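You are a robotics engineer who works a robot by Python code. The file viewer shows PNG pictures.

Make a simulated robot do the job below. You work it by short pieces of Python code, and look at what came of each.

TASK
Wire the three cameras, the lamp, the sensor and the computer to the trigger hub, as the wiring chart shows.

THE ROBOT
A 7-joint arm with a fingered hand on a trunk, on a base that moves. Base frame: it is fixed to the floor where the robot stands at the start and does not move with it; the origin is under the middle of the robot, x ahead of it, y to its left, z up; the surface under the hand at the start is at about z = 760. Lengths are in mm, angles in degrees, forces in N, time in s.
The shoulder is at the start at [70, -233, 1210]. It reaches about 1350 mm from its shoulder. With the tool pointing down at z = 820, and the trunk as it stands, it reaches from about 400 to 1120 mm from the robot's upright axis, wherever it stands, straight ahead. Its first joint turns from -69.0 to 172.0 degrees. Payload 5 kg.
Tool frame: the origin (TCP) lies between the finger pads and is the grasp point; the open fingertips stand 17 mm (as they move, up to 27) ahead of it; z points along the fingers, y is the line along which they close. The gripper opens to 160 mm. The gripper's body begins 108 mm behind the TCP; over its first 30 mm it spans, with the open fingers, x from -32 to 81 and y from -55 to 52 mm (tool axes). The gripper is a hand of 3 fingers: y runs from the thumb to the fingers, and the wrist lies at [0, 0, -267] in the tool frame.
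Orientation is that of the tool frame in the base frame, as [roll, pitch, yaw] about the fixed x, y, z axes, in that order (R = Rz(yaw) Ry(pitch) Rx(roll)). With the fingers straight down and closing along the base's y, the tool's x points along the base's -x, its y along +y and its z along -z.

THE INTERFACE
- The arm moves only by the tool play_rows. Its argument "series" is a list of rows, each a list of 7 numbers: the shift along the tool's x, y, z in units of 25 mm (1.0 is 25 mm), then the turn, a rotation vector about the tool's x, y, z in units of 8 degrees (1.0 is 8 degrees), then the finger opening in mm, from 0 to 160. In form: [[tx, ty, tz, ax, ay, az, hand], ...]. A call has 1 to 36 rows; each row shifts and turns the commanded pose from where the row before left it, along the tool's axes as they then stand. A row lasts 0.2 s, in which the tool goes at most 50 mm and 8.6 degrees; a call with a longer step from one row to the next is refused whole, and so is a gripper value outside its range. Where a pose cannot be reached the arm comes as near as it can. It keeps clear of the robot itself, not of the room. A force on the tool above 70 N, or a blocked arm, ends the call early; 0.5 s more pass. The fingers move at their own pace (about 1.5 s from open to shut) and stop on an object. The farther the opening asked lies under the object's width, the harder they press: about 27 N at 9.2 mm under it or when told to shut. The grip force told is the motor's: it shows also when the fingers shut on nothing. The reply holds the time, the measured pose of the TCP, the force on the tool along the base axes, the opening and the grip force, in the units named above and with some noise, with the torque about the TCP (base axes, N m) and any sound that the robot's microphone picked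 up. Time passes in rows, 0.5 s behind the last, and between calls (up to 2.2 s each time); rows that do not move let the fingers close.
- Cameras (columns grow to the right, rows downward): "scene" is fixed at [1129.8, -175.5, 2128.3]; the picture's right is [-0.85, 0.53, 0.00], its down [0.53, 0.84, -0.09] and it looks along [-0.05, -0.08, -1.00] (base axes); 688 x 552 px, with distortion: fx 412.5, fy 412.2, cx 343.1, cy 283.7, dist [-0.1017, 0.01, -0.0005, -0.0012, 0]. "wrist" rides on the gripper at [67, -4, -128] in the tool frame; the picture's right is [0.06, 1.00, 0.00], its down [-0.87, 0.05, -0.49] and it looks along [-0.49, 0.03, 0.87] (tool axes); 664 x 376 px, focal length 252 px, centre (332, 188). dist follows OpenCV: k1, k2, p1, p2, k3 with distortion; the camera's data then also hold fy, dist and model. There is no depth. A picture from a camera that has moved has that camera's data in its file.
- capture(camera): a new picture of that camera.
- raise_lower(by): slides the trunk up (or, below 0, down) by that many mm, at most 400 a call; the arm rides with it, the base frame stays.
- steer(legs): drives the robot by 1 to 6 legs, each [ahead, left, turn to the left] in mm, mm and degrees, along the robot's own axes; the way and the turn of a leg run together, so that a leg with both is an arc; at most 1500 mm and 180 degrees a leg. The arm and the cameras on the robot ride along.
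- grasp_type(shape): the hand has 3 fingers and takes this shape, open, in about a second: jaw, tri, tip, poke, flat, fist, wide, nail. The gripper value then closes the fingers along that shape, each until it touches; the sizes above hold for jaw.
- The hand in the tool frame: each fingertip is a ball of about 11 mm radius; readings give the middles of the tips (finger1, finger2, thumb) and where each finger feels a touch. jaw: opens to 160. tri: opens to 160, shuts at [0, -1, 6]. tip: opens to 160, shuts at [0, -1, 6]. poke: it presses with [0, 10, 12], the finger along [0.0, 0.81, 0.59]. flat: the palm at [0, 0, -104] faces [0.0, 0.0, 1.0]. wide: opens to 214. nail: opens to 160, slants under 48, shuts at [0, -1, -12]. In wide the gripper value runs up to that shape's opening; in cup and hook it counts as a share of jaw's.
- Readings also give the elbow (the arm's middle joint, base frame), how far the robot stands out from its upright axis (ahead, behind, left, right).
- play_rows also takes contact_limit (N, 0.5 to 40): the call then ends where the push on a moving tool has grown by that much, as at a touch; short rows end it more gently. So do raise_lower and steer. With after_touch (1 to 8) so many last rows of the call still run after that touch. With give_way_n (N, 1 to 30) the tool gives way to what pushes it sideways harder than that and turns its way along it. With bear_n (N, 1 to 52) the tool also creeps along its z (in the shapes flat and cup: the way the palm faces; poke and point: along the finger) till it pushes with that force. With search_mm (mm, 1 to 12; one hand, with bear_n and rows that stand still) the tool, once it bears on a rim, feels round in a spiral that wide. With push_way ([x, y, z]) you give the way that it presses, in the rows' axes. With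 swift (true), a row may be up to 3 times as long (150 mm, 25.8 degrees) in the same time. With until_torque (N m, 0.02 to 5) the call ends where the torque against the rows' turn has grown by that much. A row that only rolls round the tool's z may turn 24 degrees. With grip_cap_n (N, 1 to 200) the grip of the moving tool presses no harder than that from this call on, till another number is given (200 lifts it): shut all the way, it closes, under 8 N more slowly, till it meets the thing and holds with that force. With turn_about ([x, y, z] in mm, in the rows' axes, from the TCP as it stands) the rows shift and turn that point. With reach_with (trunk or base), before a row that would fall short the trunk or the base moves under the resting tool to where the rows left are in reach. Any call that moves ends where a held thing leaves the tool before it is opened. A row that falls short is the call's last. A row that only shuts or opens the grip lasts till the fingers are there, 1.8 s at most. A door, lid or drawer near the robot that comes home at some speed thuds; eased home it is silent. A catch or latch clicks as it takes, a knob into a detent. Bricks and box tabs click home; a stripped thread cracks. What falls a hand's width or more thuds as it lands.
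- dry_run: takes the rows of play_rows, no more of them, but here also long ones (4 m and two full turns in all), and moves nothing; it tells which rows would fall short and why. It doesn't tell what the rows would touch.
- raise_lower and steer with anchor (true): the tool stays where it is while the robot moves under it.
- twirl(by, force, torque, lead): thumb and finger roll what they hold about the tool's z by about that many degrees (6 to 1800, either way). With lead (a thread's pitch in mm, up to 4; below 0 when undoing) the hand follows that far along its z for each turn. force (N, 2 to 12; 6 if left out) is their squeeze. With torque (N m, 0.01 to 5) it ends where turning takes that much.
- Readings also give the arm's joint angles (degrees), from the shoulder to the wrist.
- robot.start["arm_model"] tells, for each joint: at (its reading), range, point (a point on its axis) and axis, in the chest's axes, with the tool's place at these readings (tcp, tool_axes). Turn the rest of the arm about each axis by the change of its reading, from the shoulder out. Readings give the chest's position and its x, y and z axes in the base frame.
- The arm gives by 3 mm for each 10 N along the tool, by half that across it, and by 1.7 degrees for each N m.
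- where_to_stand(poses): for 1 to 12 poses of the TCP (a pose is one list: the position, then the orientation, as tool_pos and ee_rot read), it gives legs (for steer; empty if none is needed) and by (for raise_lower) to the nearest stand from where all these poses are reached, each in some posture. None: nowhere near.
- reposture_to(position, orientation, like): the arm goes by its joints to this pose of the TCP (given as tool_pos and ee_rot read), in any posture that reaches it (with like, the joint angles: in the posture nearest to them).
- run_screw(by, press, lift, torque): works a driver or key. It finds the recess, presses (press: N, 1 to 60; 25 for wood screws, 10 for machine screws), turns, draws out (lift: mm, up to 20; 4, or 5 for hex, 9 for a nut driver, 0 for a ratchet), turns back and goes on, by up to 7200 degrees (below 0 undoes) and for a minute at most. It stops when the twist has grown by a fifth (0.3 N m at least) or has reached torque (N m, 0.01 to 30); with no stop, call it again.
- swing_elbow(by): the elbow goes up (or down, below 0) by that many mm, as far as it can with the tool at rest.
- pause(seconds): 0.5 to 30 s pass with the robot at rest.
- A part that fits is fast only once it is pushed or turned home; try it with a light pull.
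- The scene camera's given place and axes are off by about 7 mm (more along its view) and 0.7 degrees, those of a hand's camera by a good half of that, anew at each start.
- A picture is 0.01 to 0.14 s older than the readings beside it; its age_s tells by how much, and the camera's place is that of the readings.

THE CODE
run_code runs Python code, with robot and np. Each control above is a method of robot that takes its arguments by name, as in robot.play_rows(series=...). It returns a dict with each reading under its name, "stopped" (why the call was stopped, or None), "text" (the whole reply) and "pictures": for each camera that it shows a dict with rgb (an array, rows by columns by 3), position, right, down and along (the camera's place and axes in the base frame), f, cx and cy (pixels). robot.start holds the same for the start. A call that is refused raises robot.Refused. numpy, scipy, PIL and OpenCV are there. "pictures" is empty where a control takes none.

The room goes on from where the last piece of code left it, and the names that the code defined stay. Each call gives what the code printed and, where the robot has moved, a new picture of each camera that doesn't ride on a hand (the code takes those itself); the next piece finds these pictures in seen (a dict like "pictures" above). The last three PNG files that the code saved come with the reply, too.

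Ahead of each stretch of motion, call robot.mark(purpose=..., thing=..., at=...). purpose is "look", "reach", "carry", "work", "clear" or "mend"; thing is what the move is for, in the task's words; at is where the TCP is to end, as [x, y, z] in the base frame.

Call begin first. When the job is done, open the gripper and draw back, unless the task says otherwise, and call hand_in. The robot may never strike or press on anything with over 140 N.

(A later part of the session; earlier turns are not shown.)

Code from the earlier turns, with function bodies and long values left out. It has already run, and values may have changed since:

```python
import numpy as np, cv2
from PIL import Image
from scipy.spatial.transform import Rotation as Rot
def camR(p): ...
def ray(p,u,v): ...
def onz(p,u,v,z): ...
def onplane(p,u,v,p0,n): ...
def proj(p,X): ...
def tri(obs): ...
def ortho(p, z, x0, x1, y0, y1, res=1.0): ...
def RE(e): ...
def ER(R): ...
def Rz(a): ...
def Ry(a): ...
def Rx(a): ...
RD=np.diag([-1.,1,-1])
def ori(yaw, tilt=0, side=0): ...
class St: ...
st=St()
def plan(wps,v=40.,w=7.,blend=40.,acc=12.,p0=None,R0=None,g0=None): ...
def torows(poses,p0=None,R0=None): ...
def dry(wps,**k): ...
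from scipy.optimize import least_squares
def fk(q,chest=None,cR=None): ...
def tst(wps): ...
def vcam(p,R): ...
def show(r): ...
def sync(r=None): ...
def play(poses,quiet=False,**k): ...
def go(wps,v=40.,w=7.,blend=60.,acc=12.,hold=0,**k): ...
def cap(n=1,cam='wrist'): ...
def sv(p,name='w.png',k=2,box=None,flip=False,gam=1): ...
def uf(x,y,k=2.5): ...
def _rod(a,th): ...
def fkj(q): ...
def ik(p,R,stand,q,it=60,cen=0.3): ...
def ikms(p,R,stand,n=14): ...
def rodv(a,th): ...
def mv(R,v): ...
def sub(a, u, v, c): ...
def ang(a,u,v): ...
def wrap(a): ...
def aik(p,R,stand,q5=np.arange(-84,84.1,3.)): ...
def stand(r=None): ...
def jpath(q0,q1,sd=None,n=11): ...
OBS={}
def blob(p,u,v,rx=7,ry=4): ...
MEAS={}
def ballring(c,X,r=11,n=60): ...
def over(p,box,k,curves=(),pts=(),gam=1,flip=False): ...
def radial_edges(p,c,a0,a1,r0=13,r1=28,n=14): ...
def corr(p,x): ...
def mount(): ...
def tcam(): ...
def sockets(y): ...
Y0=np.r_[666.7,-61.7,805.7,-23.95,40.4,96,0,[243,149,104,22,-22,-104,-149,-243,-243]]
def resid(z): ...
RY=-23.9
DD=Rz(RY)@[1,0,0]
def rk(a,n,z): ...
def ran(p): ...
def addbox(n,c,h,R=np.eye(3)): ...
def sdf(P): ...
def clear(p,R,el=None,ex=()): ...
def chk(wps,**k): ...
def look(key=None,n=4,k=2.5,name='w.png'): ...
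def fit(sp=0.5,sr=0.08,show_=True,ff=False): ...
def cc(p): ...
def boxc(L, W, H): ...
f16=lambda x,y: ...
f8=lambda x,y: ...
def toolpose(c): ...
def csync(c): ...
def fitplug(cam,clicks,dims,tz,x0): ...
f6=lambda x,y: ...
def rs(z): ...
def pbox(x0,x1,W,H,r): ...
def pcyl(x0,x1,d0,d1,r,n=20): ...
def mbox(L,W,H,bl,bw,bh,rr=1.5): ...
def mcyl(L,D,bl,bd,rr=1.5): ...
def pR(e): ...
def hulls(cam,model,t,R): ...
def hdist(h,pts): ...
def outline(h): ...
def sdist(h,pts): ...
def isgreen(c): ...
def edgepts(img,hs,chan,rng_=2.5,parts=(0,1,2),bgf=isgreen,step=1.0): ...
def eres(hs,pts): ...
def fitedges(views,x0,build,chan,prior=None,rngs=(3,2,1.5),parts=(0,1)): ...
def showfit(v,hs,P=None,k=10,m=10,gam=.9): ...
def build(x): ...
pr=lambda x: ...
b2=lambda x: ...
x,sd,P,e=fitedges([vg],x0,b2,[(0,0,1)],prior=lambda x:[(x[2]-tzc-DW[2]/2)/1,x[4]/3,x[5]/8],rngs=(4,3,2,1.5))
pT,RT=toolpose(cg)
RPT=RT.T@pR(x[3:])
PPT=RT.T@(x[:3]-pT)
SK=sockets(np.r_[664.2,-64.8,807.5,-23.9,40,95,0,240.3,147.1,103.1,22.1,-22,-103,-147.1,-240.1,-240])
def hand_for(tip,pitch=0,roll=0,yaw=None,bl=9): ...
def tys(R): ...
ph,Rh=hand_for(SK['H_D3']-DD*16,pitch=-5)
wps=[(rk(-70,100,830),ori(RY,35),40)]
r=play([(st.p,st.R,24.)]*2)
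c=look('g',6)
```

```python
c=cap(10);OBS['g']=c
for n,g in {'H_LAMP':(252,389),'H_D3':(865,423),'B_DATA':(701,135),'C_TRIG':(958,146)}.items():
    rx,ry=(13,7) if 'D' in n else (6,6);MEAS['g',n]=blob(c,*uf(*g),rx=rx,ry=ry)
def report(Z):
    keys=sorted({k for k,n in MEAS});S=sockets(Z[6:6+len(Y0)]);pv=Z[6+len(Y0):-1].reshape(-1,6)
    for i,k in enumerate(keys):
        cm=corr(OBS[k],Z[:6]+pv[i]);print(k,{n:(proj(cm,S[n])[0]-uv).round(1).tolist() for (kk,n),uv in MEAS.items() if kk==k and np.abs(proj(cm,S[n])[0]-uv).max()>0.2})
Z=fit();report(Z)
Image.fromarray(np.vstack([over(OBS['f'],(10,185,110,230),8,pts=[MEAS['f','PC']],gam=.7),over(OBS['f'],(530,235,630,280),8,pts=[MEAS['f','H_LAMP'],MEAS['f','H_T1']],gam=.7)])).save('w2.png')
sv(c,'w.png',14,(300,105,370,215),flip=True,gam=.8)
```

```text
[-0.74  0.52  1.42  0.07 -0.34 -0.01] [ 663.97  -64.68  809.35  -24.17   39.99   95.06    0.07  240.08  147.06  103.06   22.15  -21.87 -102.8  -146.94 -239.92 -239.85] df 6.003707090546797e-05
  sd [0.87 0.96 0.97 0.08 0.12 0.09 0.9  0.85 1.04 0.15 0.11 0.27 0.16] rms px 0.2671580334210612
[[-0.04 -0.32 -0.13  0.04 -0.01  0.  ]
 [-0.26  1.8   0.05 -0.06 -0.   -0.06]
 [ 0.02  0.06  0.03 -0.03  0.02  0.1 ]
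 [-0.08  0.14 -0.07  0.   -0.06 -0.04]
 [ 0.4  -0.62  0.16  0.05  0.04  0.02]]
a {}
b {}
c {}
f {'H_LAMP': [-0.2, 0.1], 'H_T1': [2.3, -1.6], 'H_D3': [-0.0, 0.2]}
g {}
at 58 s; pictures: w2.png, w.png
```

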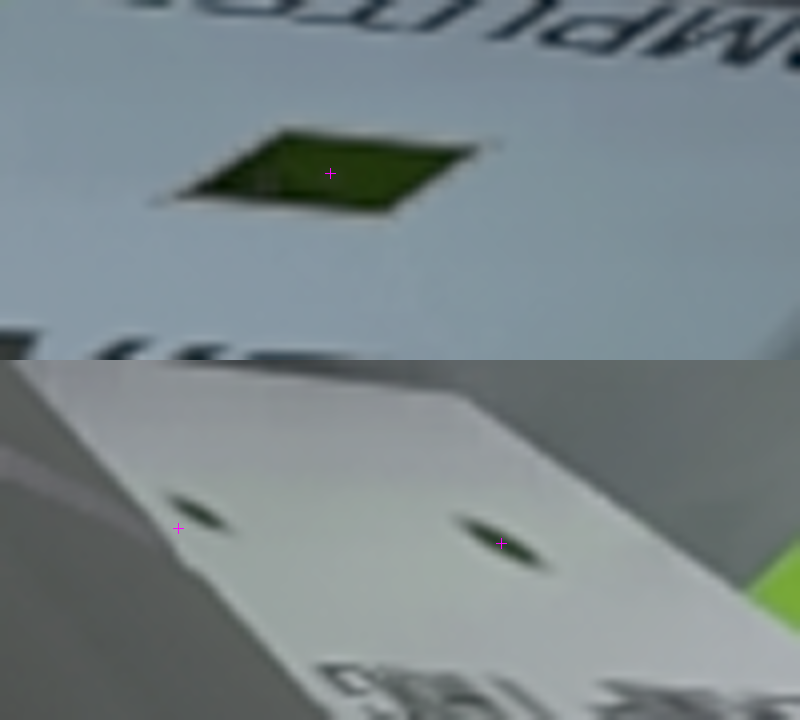

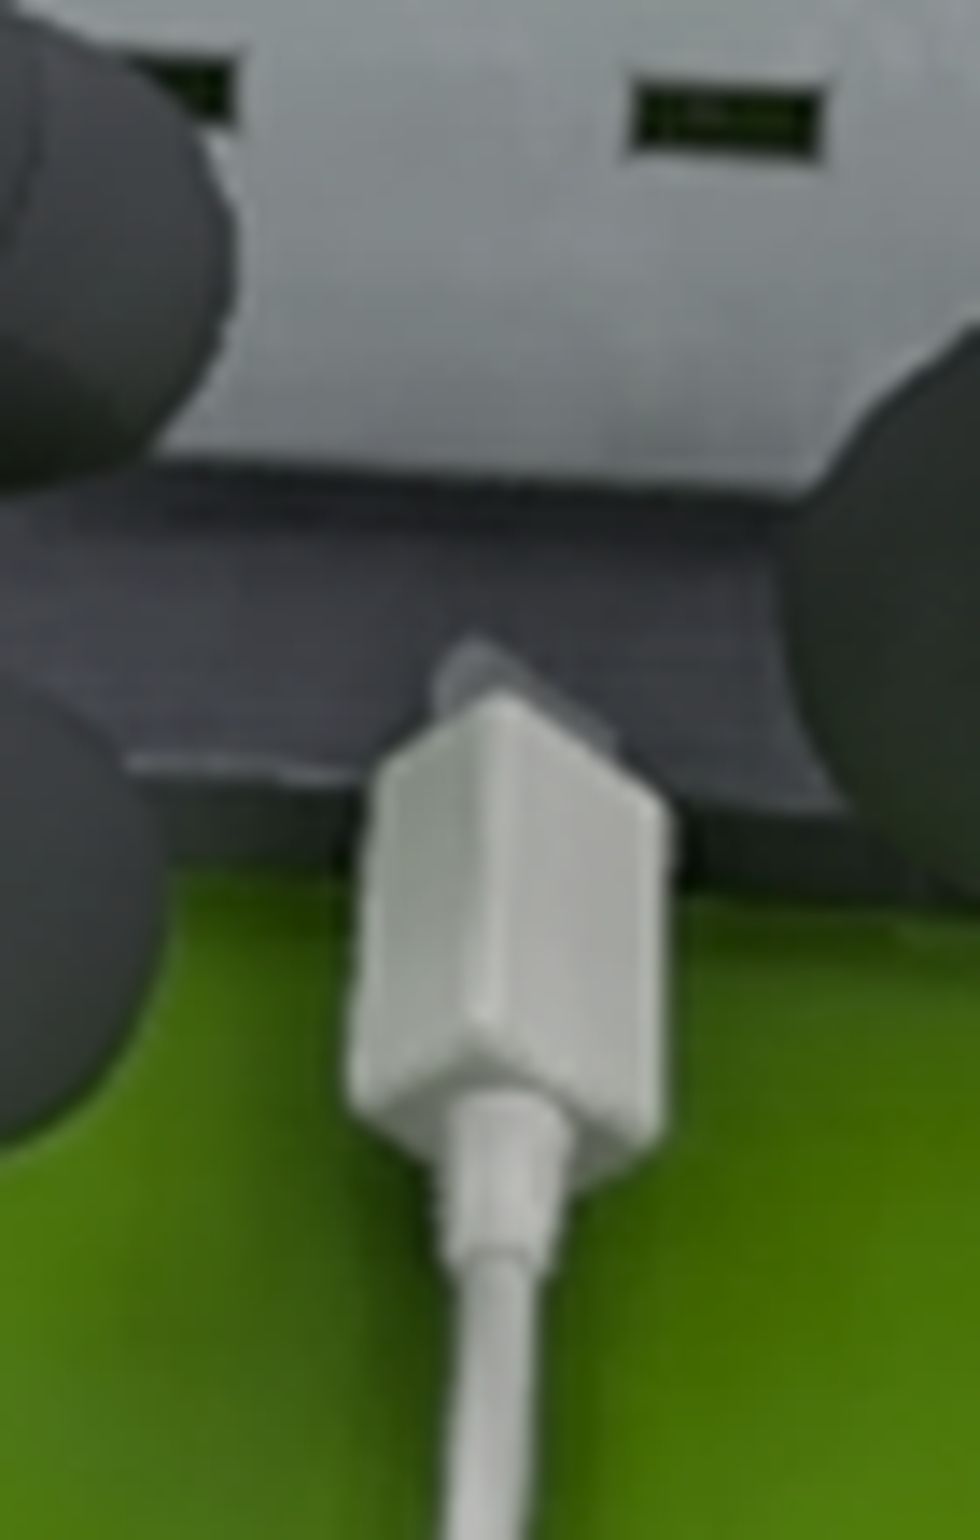

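```python
del MEAS['f','H_T1']
Z=fit();XC=Z[:6].copy();SK=sockets(Z[6:6+len(Y0)]);RY=Z[9];DD=Rz(RY)@[1,0,0];AA=Rz(RY)@[0,1,0];ORG=np.r_[Z[6:8],0]
import inspect
def fitedges(views,x0,build,chan,prior=None,rngs=(3,2,1.5),parts=(0,1),bgf=isgreen):
    x=np.array(x0,float)
    for rg in rngs:
        hh=build(x);P=[edgepts(v['rgb'],h,chan,rg,parts,bgf) for v,h in zip(views,hh)]
        f=lambda x:np.concatenate([eres(h,p)/0.3 for h,p in zip(build(x),P)]+([prior(x)] if prior else []))
        so=least_squares(f,x,loss='soft_l1');x=so.x
    n=sum(len(p) for p in P);sd=np.sqrt(np.diag(np.linalg.pinv(so.jac.T@so.jac)))
    return x,sd,P,np.median(np.abs(so.fun[:n]))*.3
def showfit(v,hs,P=None,k=9,gam=.9,w=35,h=45):
    A=np.vstack([outline(q) for q in hs]);c0=((A.min(0)+A.max(0))/2).round().astype(int)
    box=(int(np.clip(c0[0]-w,0,664-2*w)),int(np.clip(c0[1]-h,0,376-2*h)));box=box+(box[0]+2*w,box[1]+2*h)
    im=over(v,box,k,[outline(q) for q in hs],gam=gam)
    if P is not None:
        for _,u,w_ in P: cv2.circle(im,(int((u-box[0]+.5)*k),int((w_-box[1]+.5)*k)),2,(0,255,255),-1)
    return np.ascontiguousarray(im[::-1,::-1])
DW=np.array([28.2,16.2,12.6,8.9,12,4.6]);MW=mbox(*DW)
def resth(D,roll): rr=np.radians(roll);return abs(np.sin(rr))*(D[1]/2-1.)+abs(np.cos(rr))*(D[2]/2-1.)+1.
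vg=cc(OBS['g']);bgd=lambda c:isgreen(c)|(c.max()<75)
p1=onz(vg,*uf(827,540),772);p2=onz(vg,*uf(1133,727),768);print(p1,p2)
b2=lambda x:[hulls(vg,MW,x[:3],pR(x[3:]))]
x1,sd,P,e=fitedges([vg],[*p1,RY,-2,42],b2,[(0,0,1)],prior=lambda x:[(x[2]+28*np.sin(np.radians(x[4]))-759-resth(DW,x[5]))/1,x[4]/4],rngs=(4,3,2,1.5),bgf=bgd);print(x1,sd,e,ran(x1[:3]))
im1=showfit(vg,b2(x1)[0],P[0])
x2,sd,P,e=fitedges([vg],[*p2,RY,0,90],b2,[(0,0,1)],prior=lambda x:[(x[2]-759-resth(DW,x[5]))/5,x[4]/1],rngs=(5,4,3,2,1.5));print(x2,sd,e,ran(x2[:3]))
Image.fromarray(np.hstack([im1,showfit(vg,b2(x2)[0],P[0])])).save('w.png')
for nm,uv in [('plate bottom',(1408,597)),('plate bottom',(1000,570))]: print(nm,ran(onz(vg,*uf(*uv),759)))
```

```text
[-0.76  0.63  1.36  0.07 -0.34 -0.01] [ 663.95  -64.68  809.51  -24.17   39.99   95.05    0.06  240.08  147.06  103.05   22.15  -21.87 -102.8  -146.94 -239.91 -239.81] df 5.617865476819085e-05
  sd [0.86 0.96 0.98 0.08 0.12 0.09 0.9  0.85 1.03 0.15 0.11 0.27 0.16] rms px 0.04423156238416356
[[-0.05 -0.33 -0.14  0.04 -0.01  0.  ]
 [-0.29  1.81  0.05 -0.06  0.   -0.06]
 [ 0.01  0.06  0.03 -0.03  0.02  0.09]
 [-0.05  0.15 -0.05 -0.   -0.08 -0.03]
 [ 0.4  -0.62  0.15  0.05  0.04  0.01]]
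[ 615.21 -118.21  772.  ] [ 510.55 -164.95  768.  ]
[ 610.51 -116.39  773.3   -22.1   -11.64   44.8 ] [0.81 0.35 0.54 0.29 0.9  1.35] 0.14448429844605926 [-69.05  27.58 773.3 ]
[ 510.78 -164.91  765.68  -36.23   -0.95   91.09] [0.29 0.42 0.44 0.21 0.5  0.42] 0.14954836822391826 [-154.15   98.71  765.68]
plate bottom [-291.95   16.8   759.  ]
plate bottom [-136.73   15.93  759.  ]
at 58 s; pictures: w.png
```

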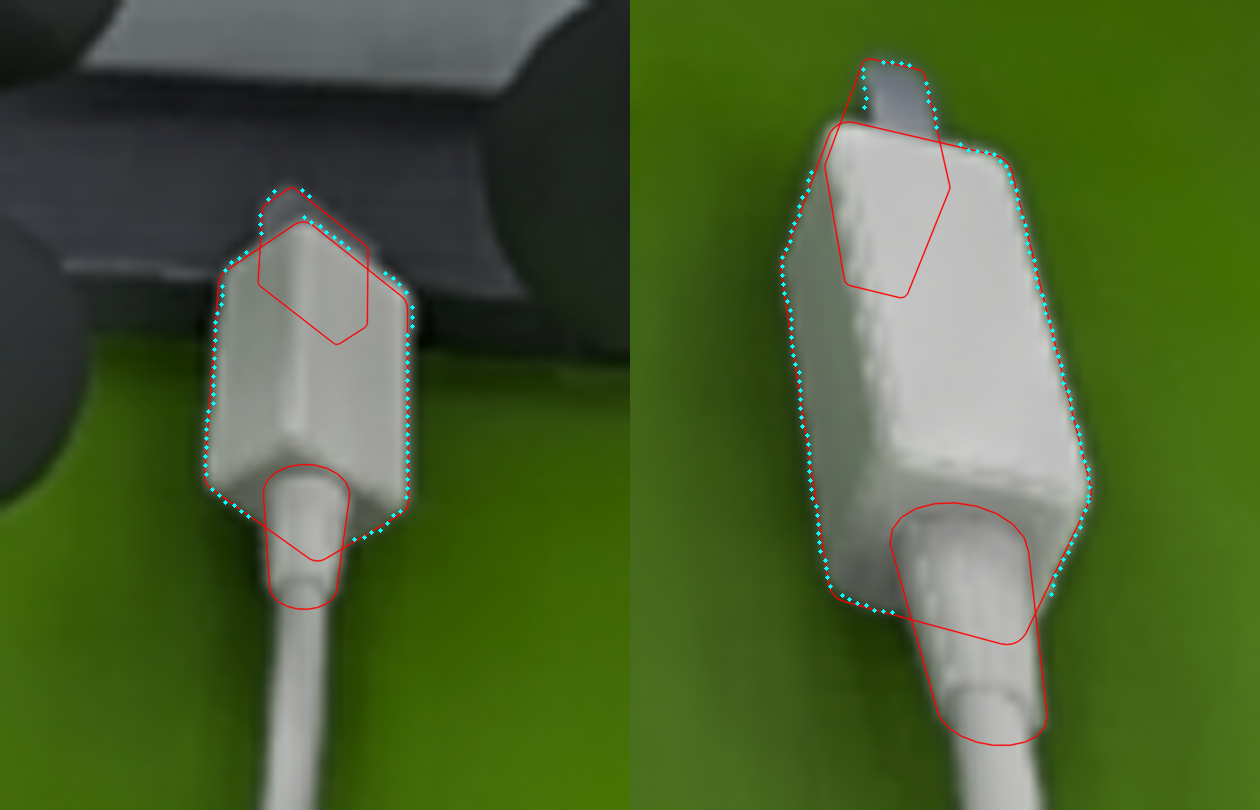

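```python
def Rpinch(yaw,th=53,D=33.,pitch=0,roll=0):
    u=np.array([15,np.sqrt(D*D-225-2.5),1.6]);u/=np.linalg.norm(u)
    z=np.array([0,0,1.])-u*u[2];z/=np.linalg.norm(z);M=np.array([np.cross(u,z),u,z])
    return pR([yaw,pitch,roll])@Ry(-th)@RD@M
def thumb(g): return np.array([0,-(g+22)/2-1.2,5.2])
def fing(g): return np.array([15,(g+22)/2-1.2,6.8])
PM=np.array([7.5,0.5,5.8])
TZ=759.3
csync(OBS['g'])
yw=x1[3];Rp=Rz(yw);pf=np.array([611.8,-116.9,0])
Rg=Rpinch(yw);g=26.
tp=lambda s,l,h:pf+Rp@[s,l,TZ+h]-Rg@thumb(g)
wps=[(tp(-24,-18,28),Rg,g)]
chk(wps,v=12,w=5)
r=go(wps,v=12,w=5,acc=5,hold=2);print(r['joint angles'],r['elbow'],r['fingertips'],r.get('touch'))
```

```text
7 clear (79, 'holder1') | every row is in reach
t 61.1 pos [592.9, -103.3, 798.6] rot [146.8, 44.4, 118.5] F [-0.2, -0.5, -0.3] M [0.05, 0.01, -0.04] w 24.2 gf 0.0 stop None
[59.6, 45.4, -124.7, 102.5, 33.8, -61.9, 30.2] [222.1, -367.9, 1304.9] [[15.2, 23.1, 7.1], [-14.7, 23.4, 6.7], [0.3, -25.5, 4.6]] None
at 61 s; pictures: scene
```

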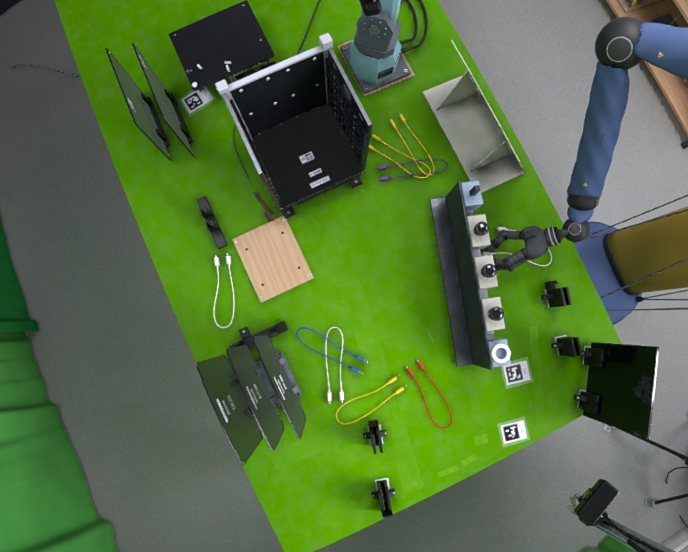

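```python
c=look('h',8,k=2);vg=cc(c)
x1,sd,P,e=fitedges([vg],x1,b2,[(0,0,1)],prior=lambda x:[(x[2]+28*np.sin(np.radians(x[4]))-758.3-resth(DW,x[5]))/1,x[4]/6],rngs=(5,4,3,2,1.5),bgf=bgd);print(x1,sd,e,ran(x1[:3]))
Image.fromarray(showfit(vg,b2(x1)[0],P[0],w=60,h=50,gam=.7)).save('w2.png')
print(toolpose(c)[0],st.p)
```

```text
[ 611.21 -115.4   776.25  -22.71  -13.57   42.36] [0.43 0.25 0.14 0.2  0.39 0.49] 0.11458667415158175 [-67.86  27.35 776.25]
[ 593.4  -103.82  801.16] [ 592.87 -104.73  800.24]
at 61 s; pictures: w.png, w2.png
```

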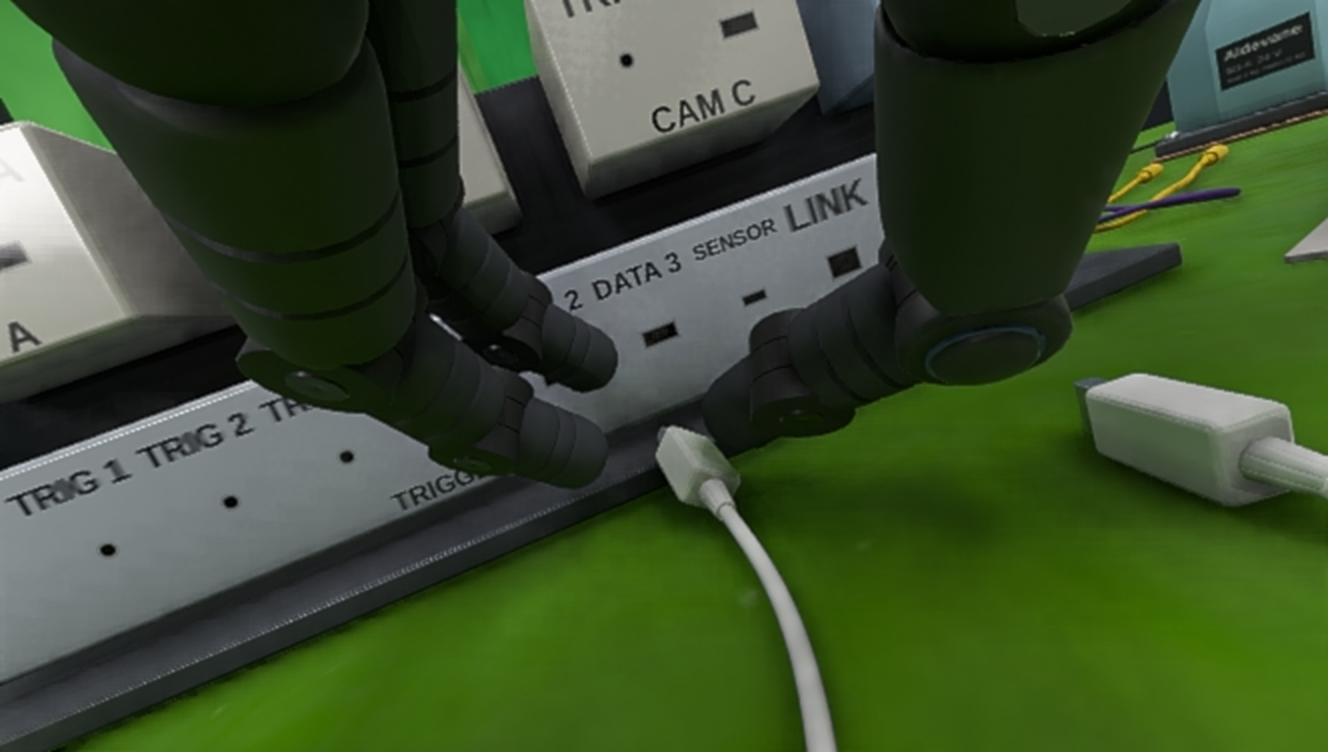

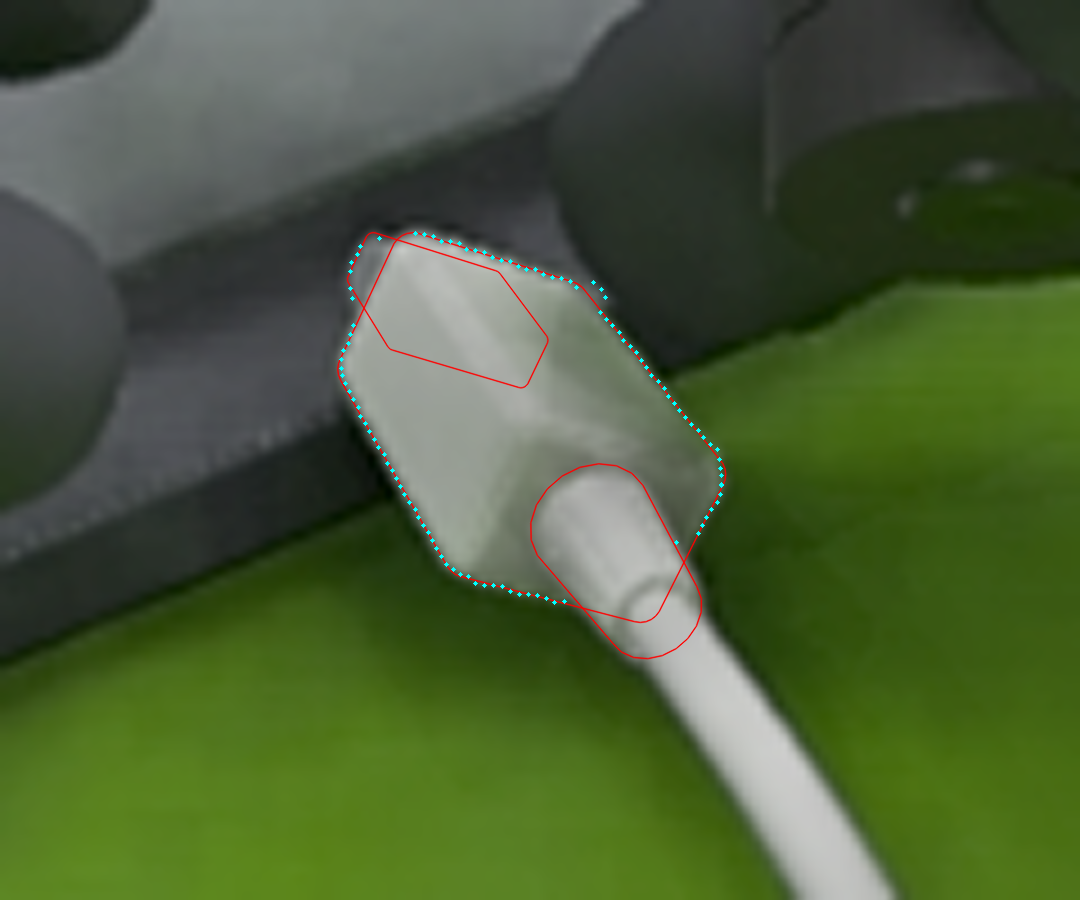

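```python
TZ=760.
csync(c);pf=np.r_[x1[:2],0];Rp=Rz(x1[3])
robot.mark(purpose='mend',thing='white lead: roll its plug flat',at=tp(-27,-3,22.5).tolist())
r=go([(tp(-20,-15,24),None,None),(tp(-20,-11,22.3),None,None),(tp(-22,-4.5,22.3),None,None),(tp(-29,-3.5,21.5),None,None)],v=3,acc=3,blend=2,hold=1);print(r.get('touch'))
c=look(None,4,name=None);vg=cc(c)
x0=[*(pf+Rp@[-5,6,TZ+7]),x1[3],-2,5]
x,sd,P,e=fitedges([vg],x0,b2,[(0,0,1)],prior=lambda x:[(x[2]+28*np.sin(np.radians(x[4]))-TZ-resth(DW,x[5]))/1,x[4]/6],rngs=(6,5,4,3,2,1.5),bgf=bgd);print(x,sd,e,ran(x[:3]))
Image.fromarray(showfit(vg,b2(x)[0],P[0],w=60,h=50,gam=.7)).save('w2.png')
```

```text
t 63.3 pos [592.4, -87.5, 791.5] rot [146.7, 44.4, 118.5] F [0.3, -0.2, -0.6] M [-0.01, 0.0, 0.0] w 24.3 gf 0.1 stop None
None
[ 636.27 -114.15  763.52  -17.79   -7.05  -23.02] [2.17 1.05 0.57 1.28 1.44 1.65] 0.7160261127295763 [-56.46   5.01 763.52]
at 63 s; pictures: scene, w2.png
```

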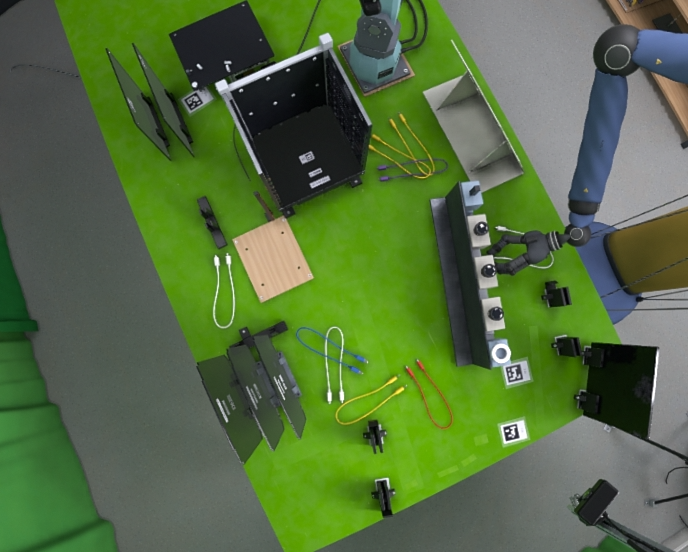

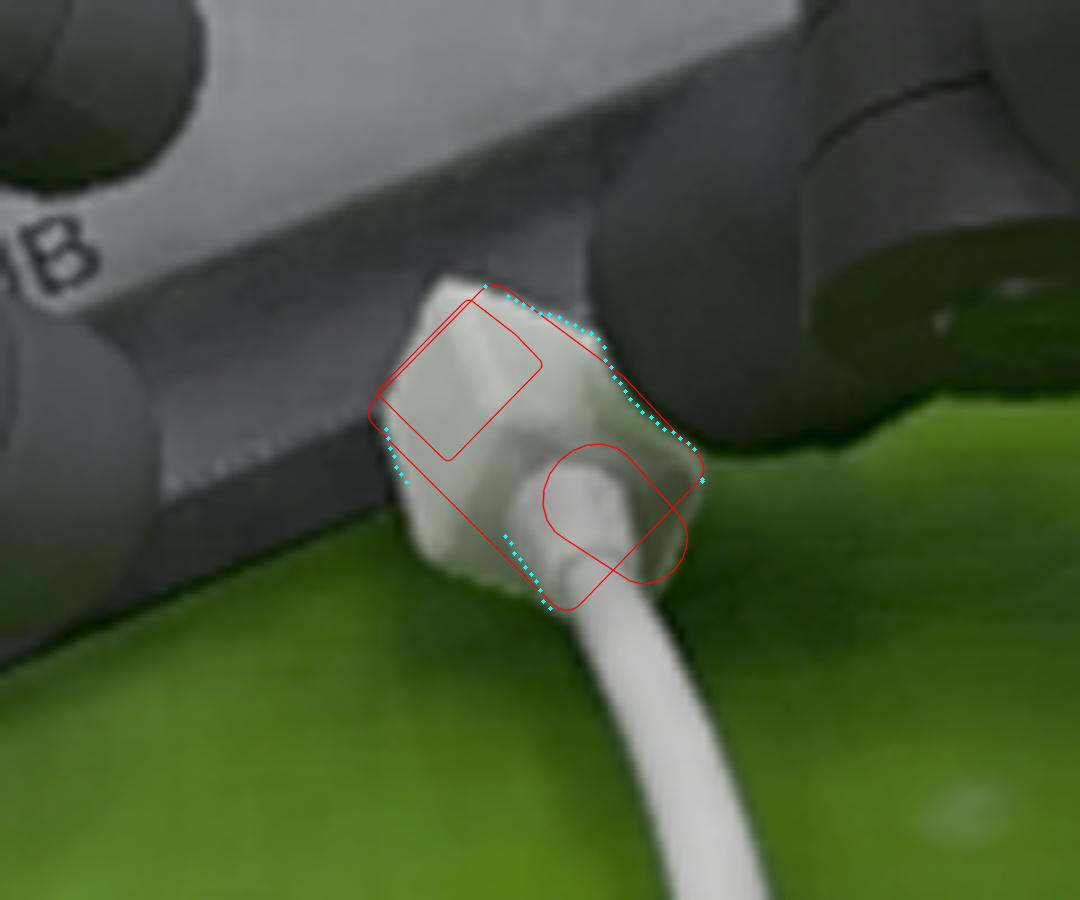

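```python
c=cap(6);vg=cc(c)
x0=[*(pf+Rp@[-3,10,TZ+15]),x1[3]-5,-12,42]
pri=lambda x:[(x[2]+28*np.sin(np.radians(x[4]))-TZ-resth(DW,x[5]))/1,x[4]/8]
def multi(vg,x0s,model,chan,pri,bgf,parts=(0,1)):
    best=None;b=lambda x:[hulls(vg,model,x[:3],pR(x[3:]))]
    for x0 in x0s:
        try: x,sd,P,e=fitedges([vg],x0,b,chan,prior=pri,rngs=(5,3,2,1.5),bgf=bgf,parts=parts)
        except Exception as ex: continue
        sc=(np.abs(eres(b(x)[0],P[0]))<0.4).sum()-0.5*np.sum(np.square(pri(x)))
        if best is None or sc>best[0]: best=(sc,x,sd,P[0],e,b(x)[0])
    return best
bs=multi(vg,[[*(pf+Rp@[-3,l,TZ+15]),x1[3]+dy,-12,42] for l in(5,8,11) for dy in(0,-8)],MW,[(0,0,1)],pri,bgd);print(bs[:3],bs[4],ran(bs[1][:3]))
Image.fromarray(showfit(vg,bs[5],bs[3],w=60,h=50,gam=.7)).save('w2.png')
x1=bs[1];csync(c);print('thumb in plug',Rz(x1[3]).T@(st.p+st.R@thumb(g)-[x1[0],x1[1],TZ]),st.last['fingertips'])
```

```text
(np.float64(48.724654396954), array([ 615.02, -104.74,  769.89,  -29.71,   -4.44,   45.76]), array([0.97, 0.56, 0.25, 0.29, 0.55, 0.81])) 0.2758838169762612 [-56.58  28.24 769.89]
thumb in plug [-26.71 -18.56  19.64] [[15.2, 23.1, 7.1], [-14.7, 23.4, 6.7], [0.3, -25.5, 4.6]]
at 63 s; pictures: w2.png
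```

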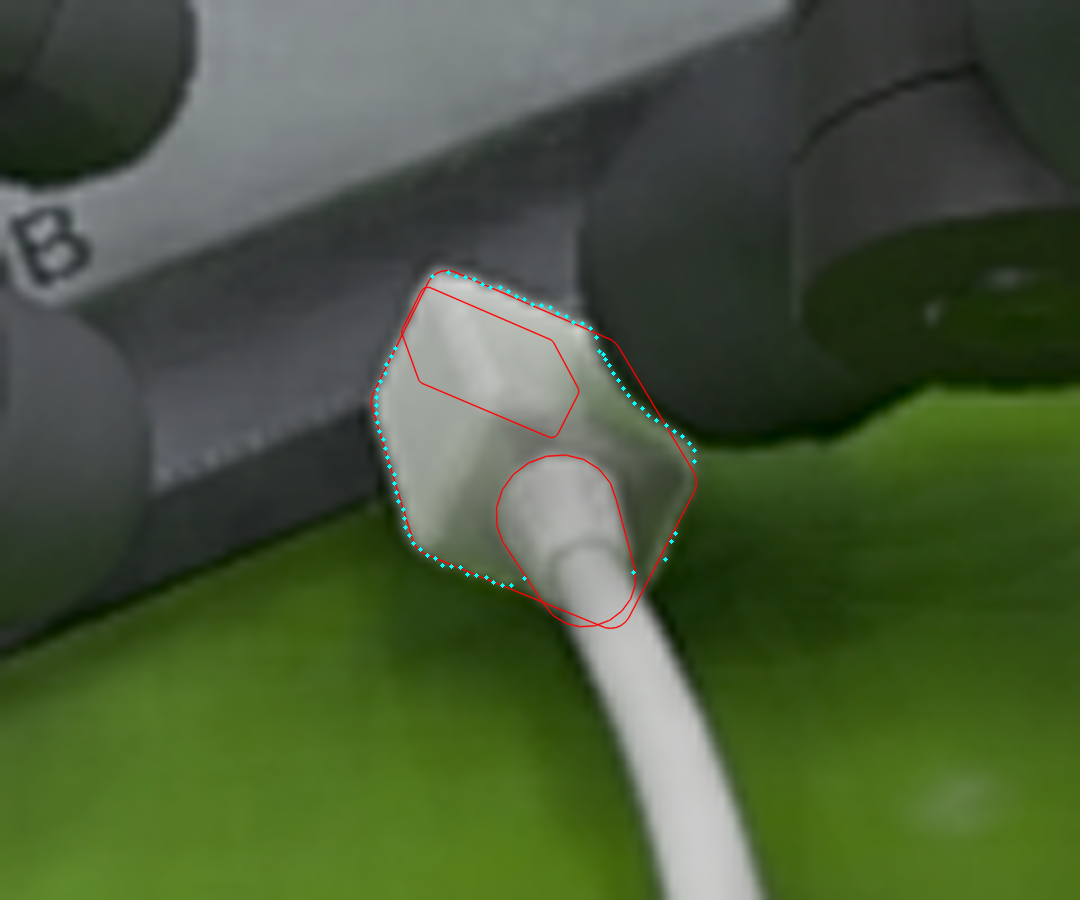

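```python
MASK=[]
def setmask(r=None,rad=13.):
    r=st.last if r is None else r;MASK.clear();tcc=cc(tcam())
    for i,t in enumerate(r['fingertips']):
        t=np.array(t,float);d=np.array([0,0.8,-0.6]) if i<2 else np.array([0,-0.57,-0.82])
        for k in(-1.5,6,14,22):
            X=t+d*k;MASK.append((proj(tcc,X)[0],(rad-(2 if k<0 else 0))*251.5/((X-tcc['position'])@camR(tcc)[:,2])))
_ep=edgepts
def edgepts(img,hs,chan,rng_=2.5,parts=(0,1,2),bgf=isgreen,step=1.0):
    P=_ep(img,hs,chan,rng_,parts,bgf,step)
    ok=np.ones(len(P),bool)
    for c0,r_ in MASK: ok&=np.linalg.norm(P[:,1:]-c0,axis=1)>r_
    return P[ok]
setmask()
bs=multi(vg,[[*(pf+Rp@[-1,l,TZ+12]),x1[3]+dy,-6,38] for l in(8,10,12) for dy in(0,-4)],MW,[(0,0,1)],pri,bgd);print(bs[:3],bs[4],ran(bs[1][:3]))
Image.fromarray(showfit(vg,bs[5],bs[3],w=60,h=50,gam=.7)).save('w2.png')
x1=bs[1];print('thumb in plug',Rz(x1[3]).T@(st.p+st.R@thumb(g)-[x1[0],x1[1],TZ]))
```

```text
(np.float64(48.54819517262475), array([ 615.2 , -104.84,  769.86,  -29.69,   -4.55,   45.59]), array([1.  , 0.57, 0.26, 0.3 , 0.57, 0.81])) 0.2793447201040067 [-56.59  28.03 769.86]
thumb in plug [-26.92 -18.56  19.64]
at 63 s; pictures: w2.png
```

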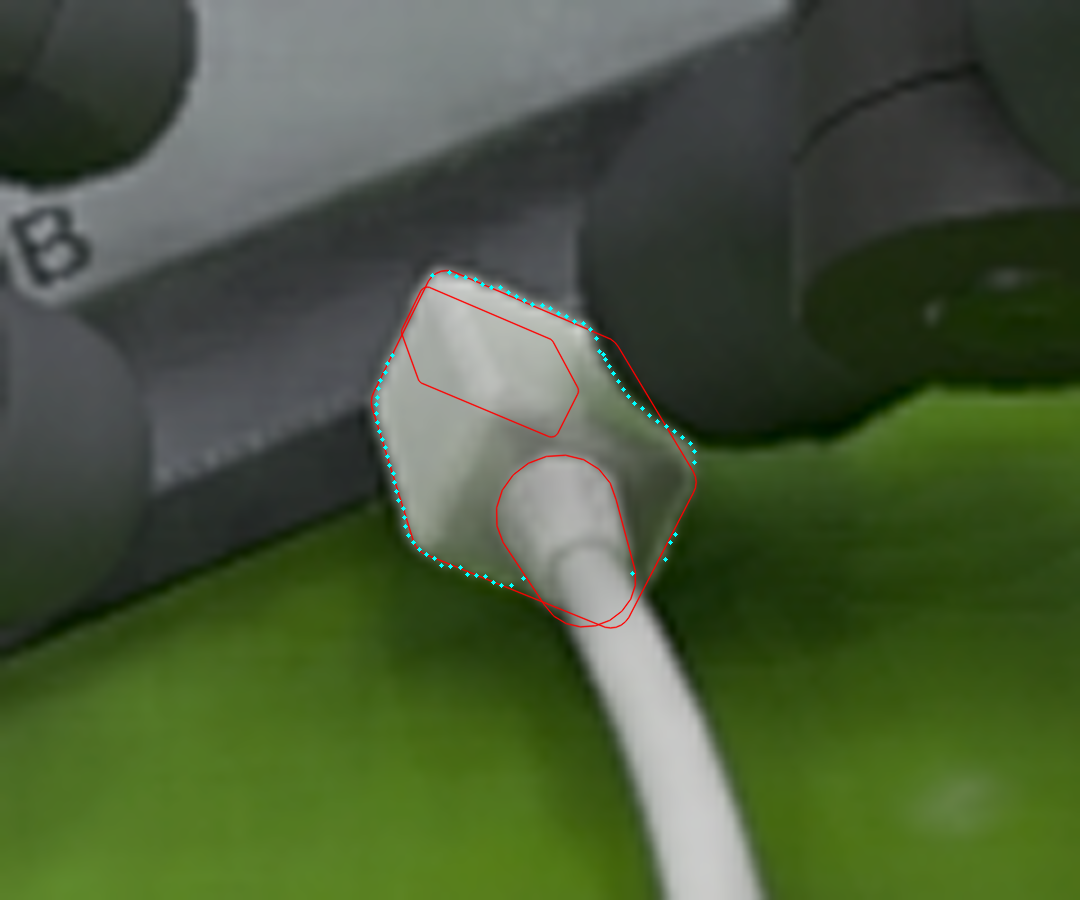

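```python
print(mount()[2].round(1).tolist())
tcc=cc(tcam())
ims=[]
for p,ft in((OBS['h'],[[15,22.9,6.9],[-15,22.9,6.9],[0,-25.3,4.7]]),(OBS['f'],[[15.1,6.3,6.1],[-15.3,5.7,5.8],[-0.5,-9.2,5.3]])):
    ims.append(over(p,(265,115,405,225),6,[ballring(tcc,t) for t in ft],gam=.5,flip=True))
Image.fromarray(np.hstack(ims)).save('w.png')
```

```text
[[67.3, -4.6, -127.6], [67.4, -5.1, -128.0], [67.6, -3.2, -127.8], [65.9, -4.7, -130.1], [66.7, -5.8, -129.1], [67.1, -5.6, -128.3], [68.0, -5.0, -126.9], [67.3, -6.4, -128.5], [65.8, -4.5, -127.5], [68.1, -5.4, -127.9], [67.3, -4.6, -126.2], [65.8, -5.2, -129.2], [65.0, -3.5, -128.8], [66.1, -3.9, -128.4]]
at 63 s; pictures: w.png
```

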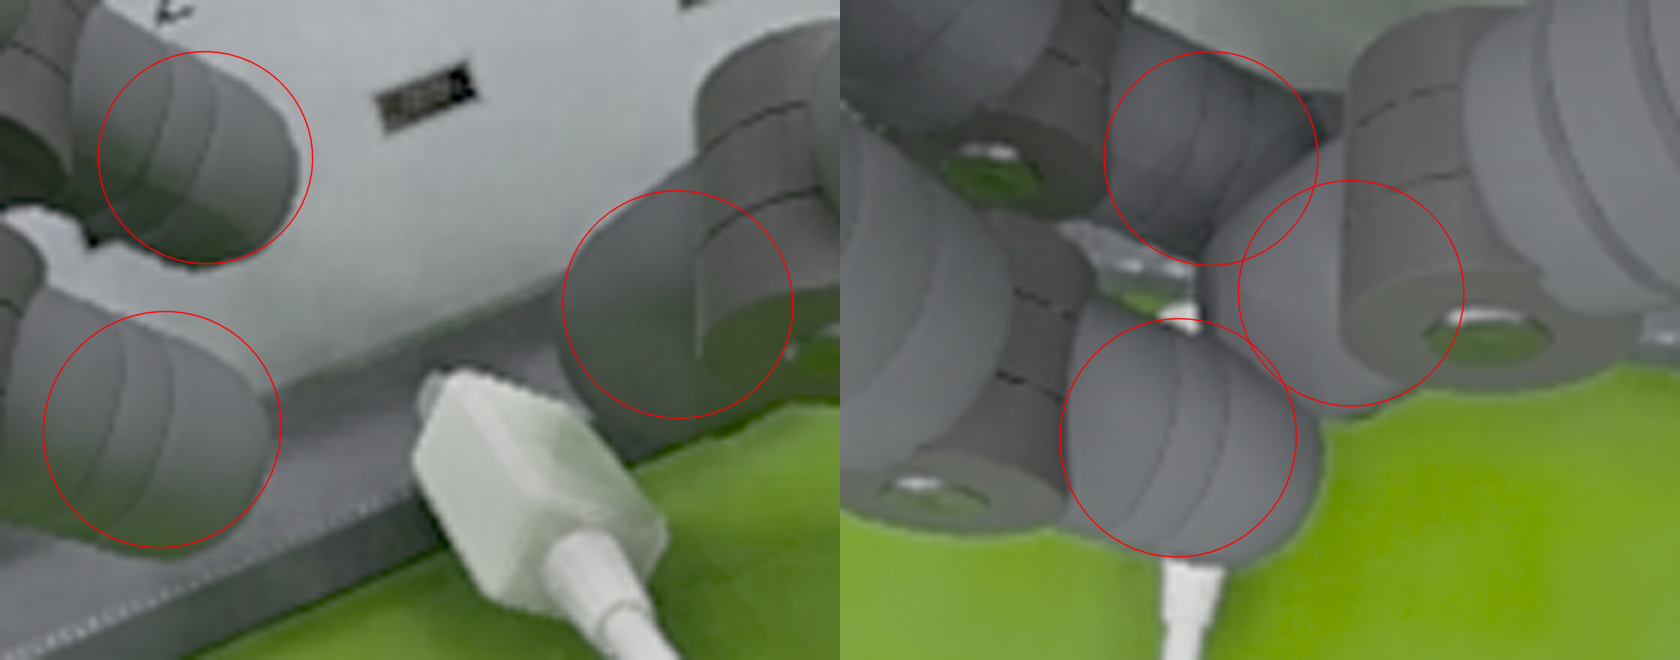

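```python
CAMT=np.array([66.9,-4.4,-128.1])
def setmask(r=None,m=1.5):
    r=st.last if r is None else r;MASK.clear();tcc=cc(tcam())
    for i,t in enumerate(r['fingertips']):
        t=np.array(t,float)+[1,0.7,1];d=np.array([0,0.8,-0.6]) if i<2 else np.array([0,-0.57,-0.82]);rad=(10.3 if i<2 else 13.2)+m
        for k in(-1,6,14,22):
            X=t+d*k;MASK.append((proj(tcc,X)[0],rad*251.5/((X-tcc['position'])@camR(tcc)[:,2])))
setmask()
bs=multi(vg,[[*(pf+Rp@[-1,l,TZ+12]),x1[3]+dy,-6,38] for l in(8,10,12) for dy in(0,4)],MW,[(0,0,1)],pri,bgd);print(bs[:3],bs[4],ran(bs[1][:3]))
Image.fromarray(showfit(vg,bs[5],bs[3],w=60,h=50,gam=.7)).save('w2.png')
x1=bs[1];csync(c);print('thumb in plug',Rz(x1[3]).T@(st.p+st.R@thumb(g)-[x1[0],x1[1],TZ]))
```

```text
(np.float64(47.87808334790286), array([ 611.92, -103.17,  770.88,  -29.79,   -3.06,   42.18]), array([0.97, 0.55, 0.31, 0.27, 0.55, 1.44])) 0.1454155723555104 [-56.41  31.71 770.88]
thumb in plug [-23.22 -18.23  19.18]
at 63 s; pictures: w2.png
```

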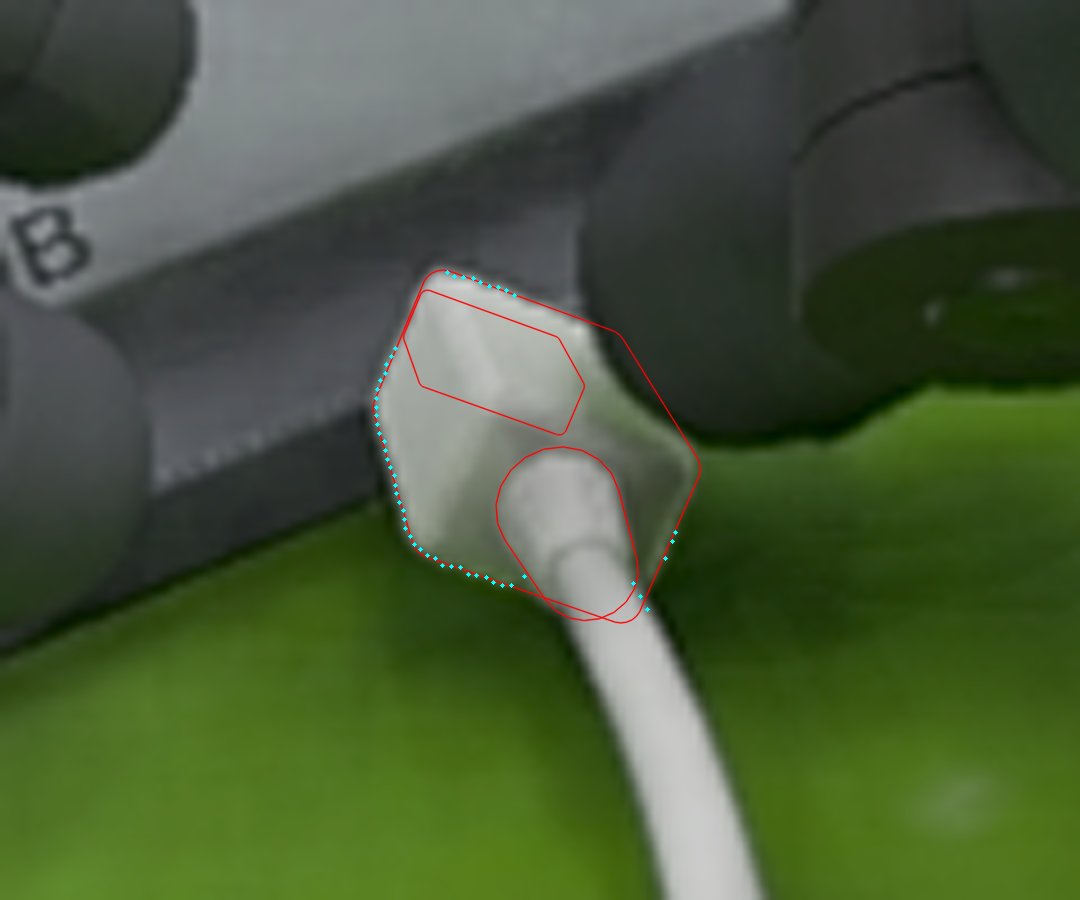

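```python
pf=np.r_[x1[:2],0];Rp=Rz(x1[3]);Rg=Rpinch(x1[3],53,35.,roll=-4.4)
r=go([(tp(-22,-17.5,24.5),None,None),(tp(-20,-12,27),Rg,None),(tp(-20,-11,23.6),None,None)],v=3,acc=3,w=2,blend=1.5);print(r.get('touch'))
r=go([(tp(-20,-0.5,23.5),None,None)],v=2.5,acc=2.5,hold=1);print(r.get('touch'))
c=look(None,4,name=None);vg=cc(c);setmask()
bs=multi(vg,[[*(pf+Rp@[0,l,TZ+7]),x1[3],0,ro] for l in(5,7,9) for ro in(0,15)],MW,[(0,0,1)],pri,bgd);print(bs[:3],bs[4],ran(bs[1][:3]))
Image.fromarray(showfit(vg,bs[5],bs[3],w=60,h=50,gam=.7)).save('w2.png')
```

```text
t 65.3 pos [601.4, -82.3, 793.9] rot [154.2, 47.9, 117.0] F [0.0, -0.3, -0.5] M [0.0, 0.01, -0.05] w 24.3 gf 0.0 stop None
[None, None, [9.5, -20.5, 11.2]]
t 66.7 pos [606.9, -74.0, 793.5] rot [154.3, 47.8, 116.9] F [-0.6, -0.3, 2.2] M [-0.06, 0.05, 0.02] w 24.7 gf 0.0 stop None
[None, None, [9.0, -26.1, 12.6]]
numpy/_core/fromnumeric.py:3860: RuntimeWarning: Mean of empty slice.
  return _methods._mean(a, axis=axis, dtype=dtype,
numpy/_core/_methods.py:144: RuntimeWarning: invalid value encountered in scalar divide
  ret = ret.dtype.type(ret / rcount)
(np.float64(52.98728976669966), array([616.75, -93.48, 765.86, -28.84,   0.66,  -0.12]), array([0.76, 0.58, 0.3 , 0.45, 0.9 , 1.06])) 0.11334073517977572 [-45.6   31.28 765.86]
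at 67 s; pictures: scene, w2.png
```

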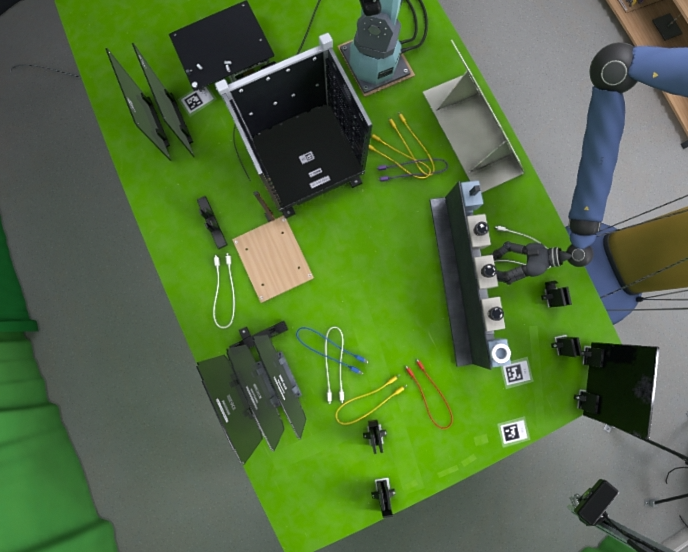

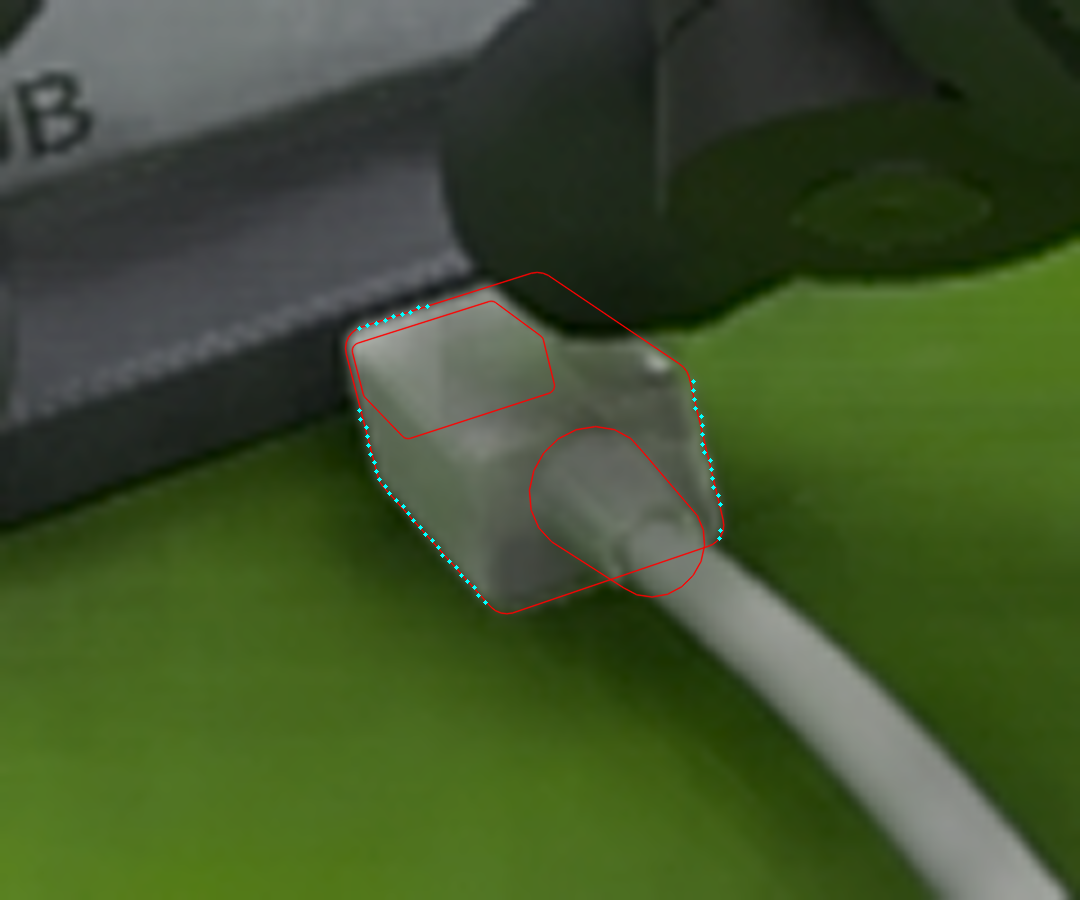

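```python
import warnings;warnings.filterwarnings('ignore')
x1=bs[1];csync(c);pf=np.r_[x1[:2],0];Rp=Rz(x1[3])
def tp(s,l,h,g=26.,R=None): return pf+Rp@[s,l,TZ+h]-(Rg if R is None else R)@thumb(g)
t0=Rp.T@(st.p+st.R@thumb(26)-pf)-[0,0,TZ];print(t0)
Rg=Rpinch(x1[3],53,35.,roll=-4.4)
robot.mark(purpose='reach',thing='white lead, first plug',at=tp(-23.3,-21.7,12,17).tolist())
r=go([(tp(t0[0],t0[1]-1,25.8),Rg,26),(tp(-21.5,-15,24.5),None,26),(tp(-23.3,-22,18),None,26),(tp(-23.3,-21.7,12.2,17),None,18.5)],v=4,acc=4,blend=2,hold=1);print(r.get('touch'),r['fingertips'])
c=look(None,4,name=None);vg=cc(c);setmask()
bs=multi(vg,[[*(pf+Rp@[0,l,TZ+7]),x1[3],0,ro] for l in(0,-2) for ro in(0,15,30)],MW,[(0,0,1)],pri,bgd);print(bs[:3],bs[4],ran(bs[1][:3]))
Image.fromarray(showfit(vg,bs[5],bs[3],w=60,h=50,gam=.6)).save('w2.png')
```

```text
[-18.92  -9.93  24.42]
t 68.7 pos [594.7, -83.7, 782.1] rot [153.5, 47.5, 117.1] F [-0.6, 2.5, 7.9] M [-0.12, 0.04, 0.0] w 16.3 gf 0.2 stop None
[None, None, [7.5, -20.2, 18.0]] [[14.9, 19.6, 6.6], [-14.6, 19.3, 7.3], [-0.9, -19.3, 3.2]]
(np.float64(45.793012523597106), array([612.82, -92.91, 768.19, -31.12,  -2.27,   1.64]), array([2.6 , 1.7 , 0.62, 0.32, 1.2 , 0.83])) 0.18365355340867495 [-46.68  35.1  768.19]
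at 69 s; pictures: scene, w2.png
```

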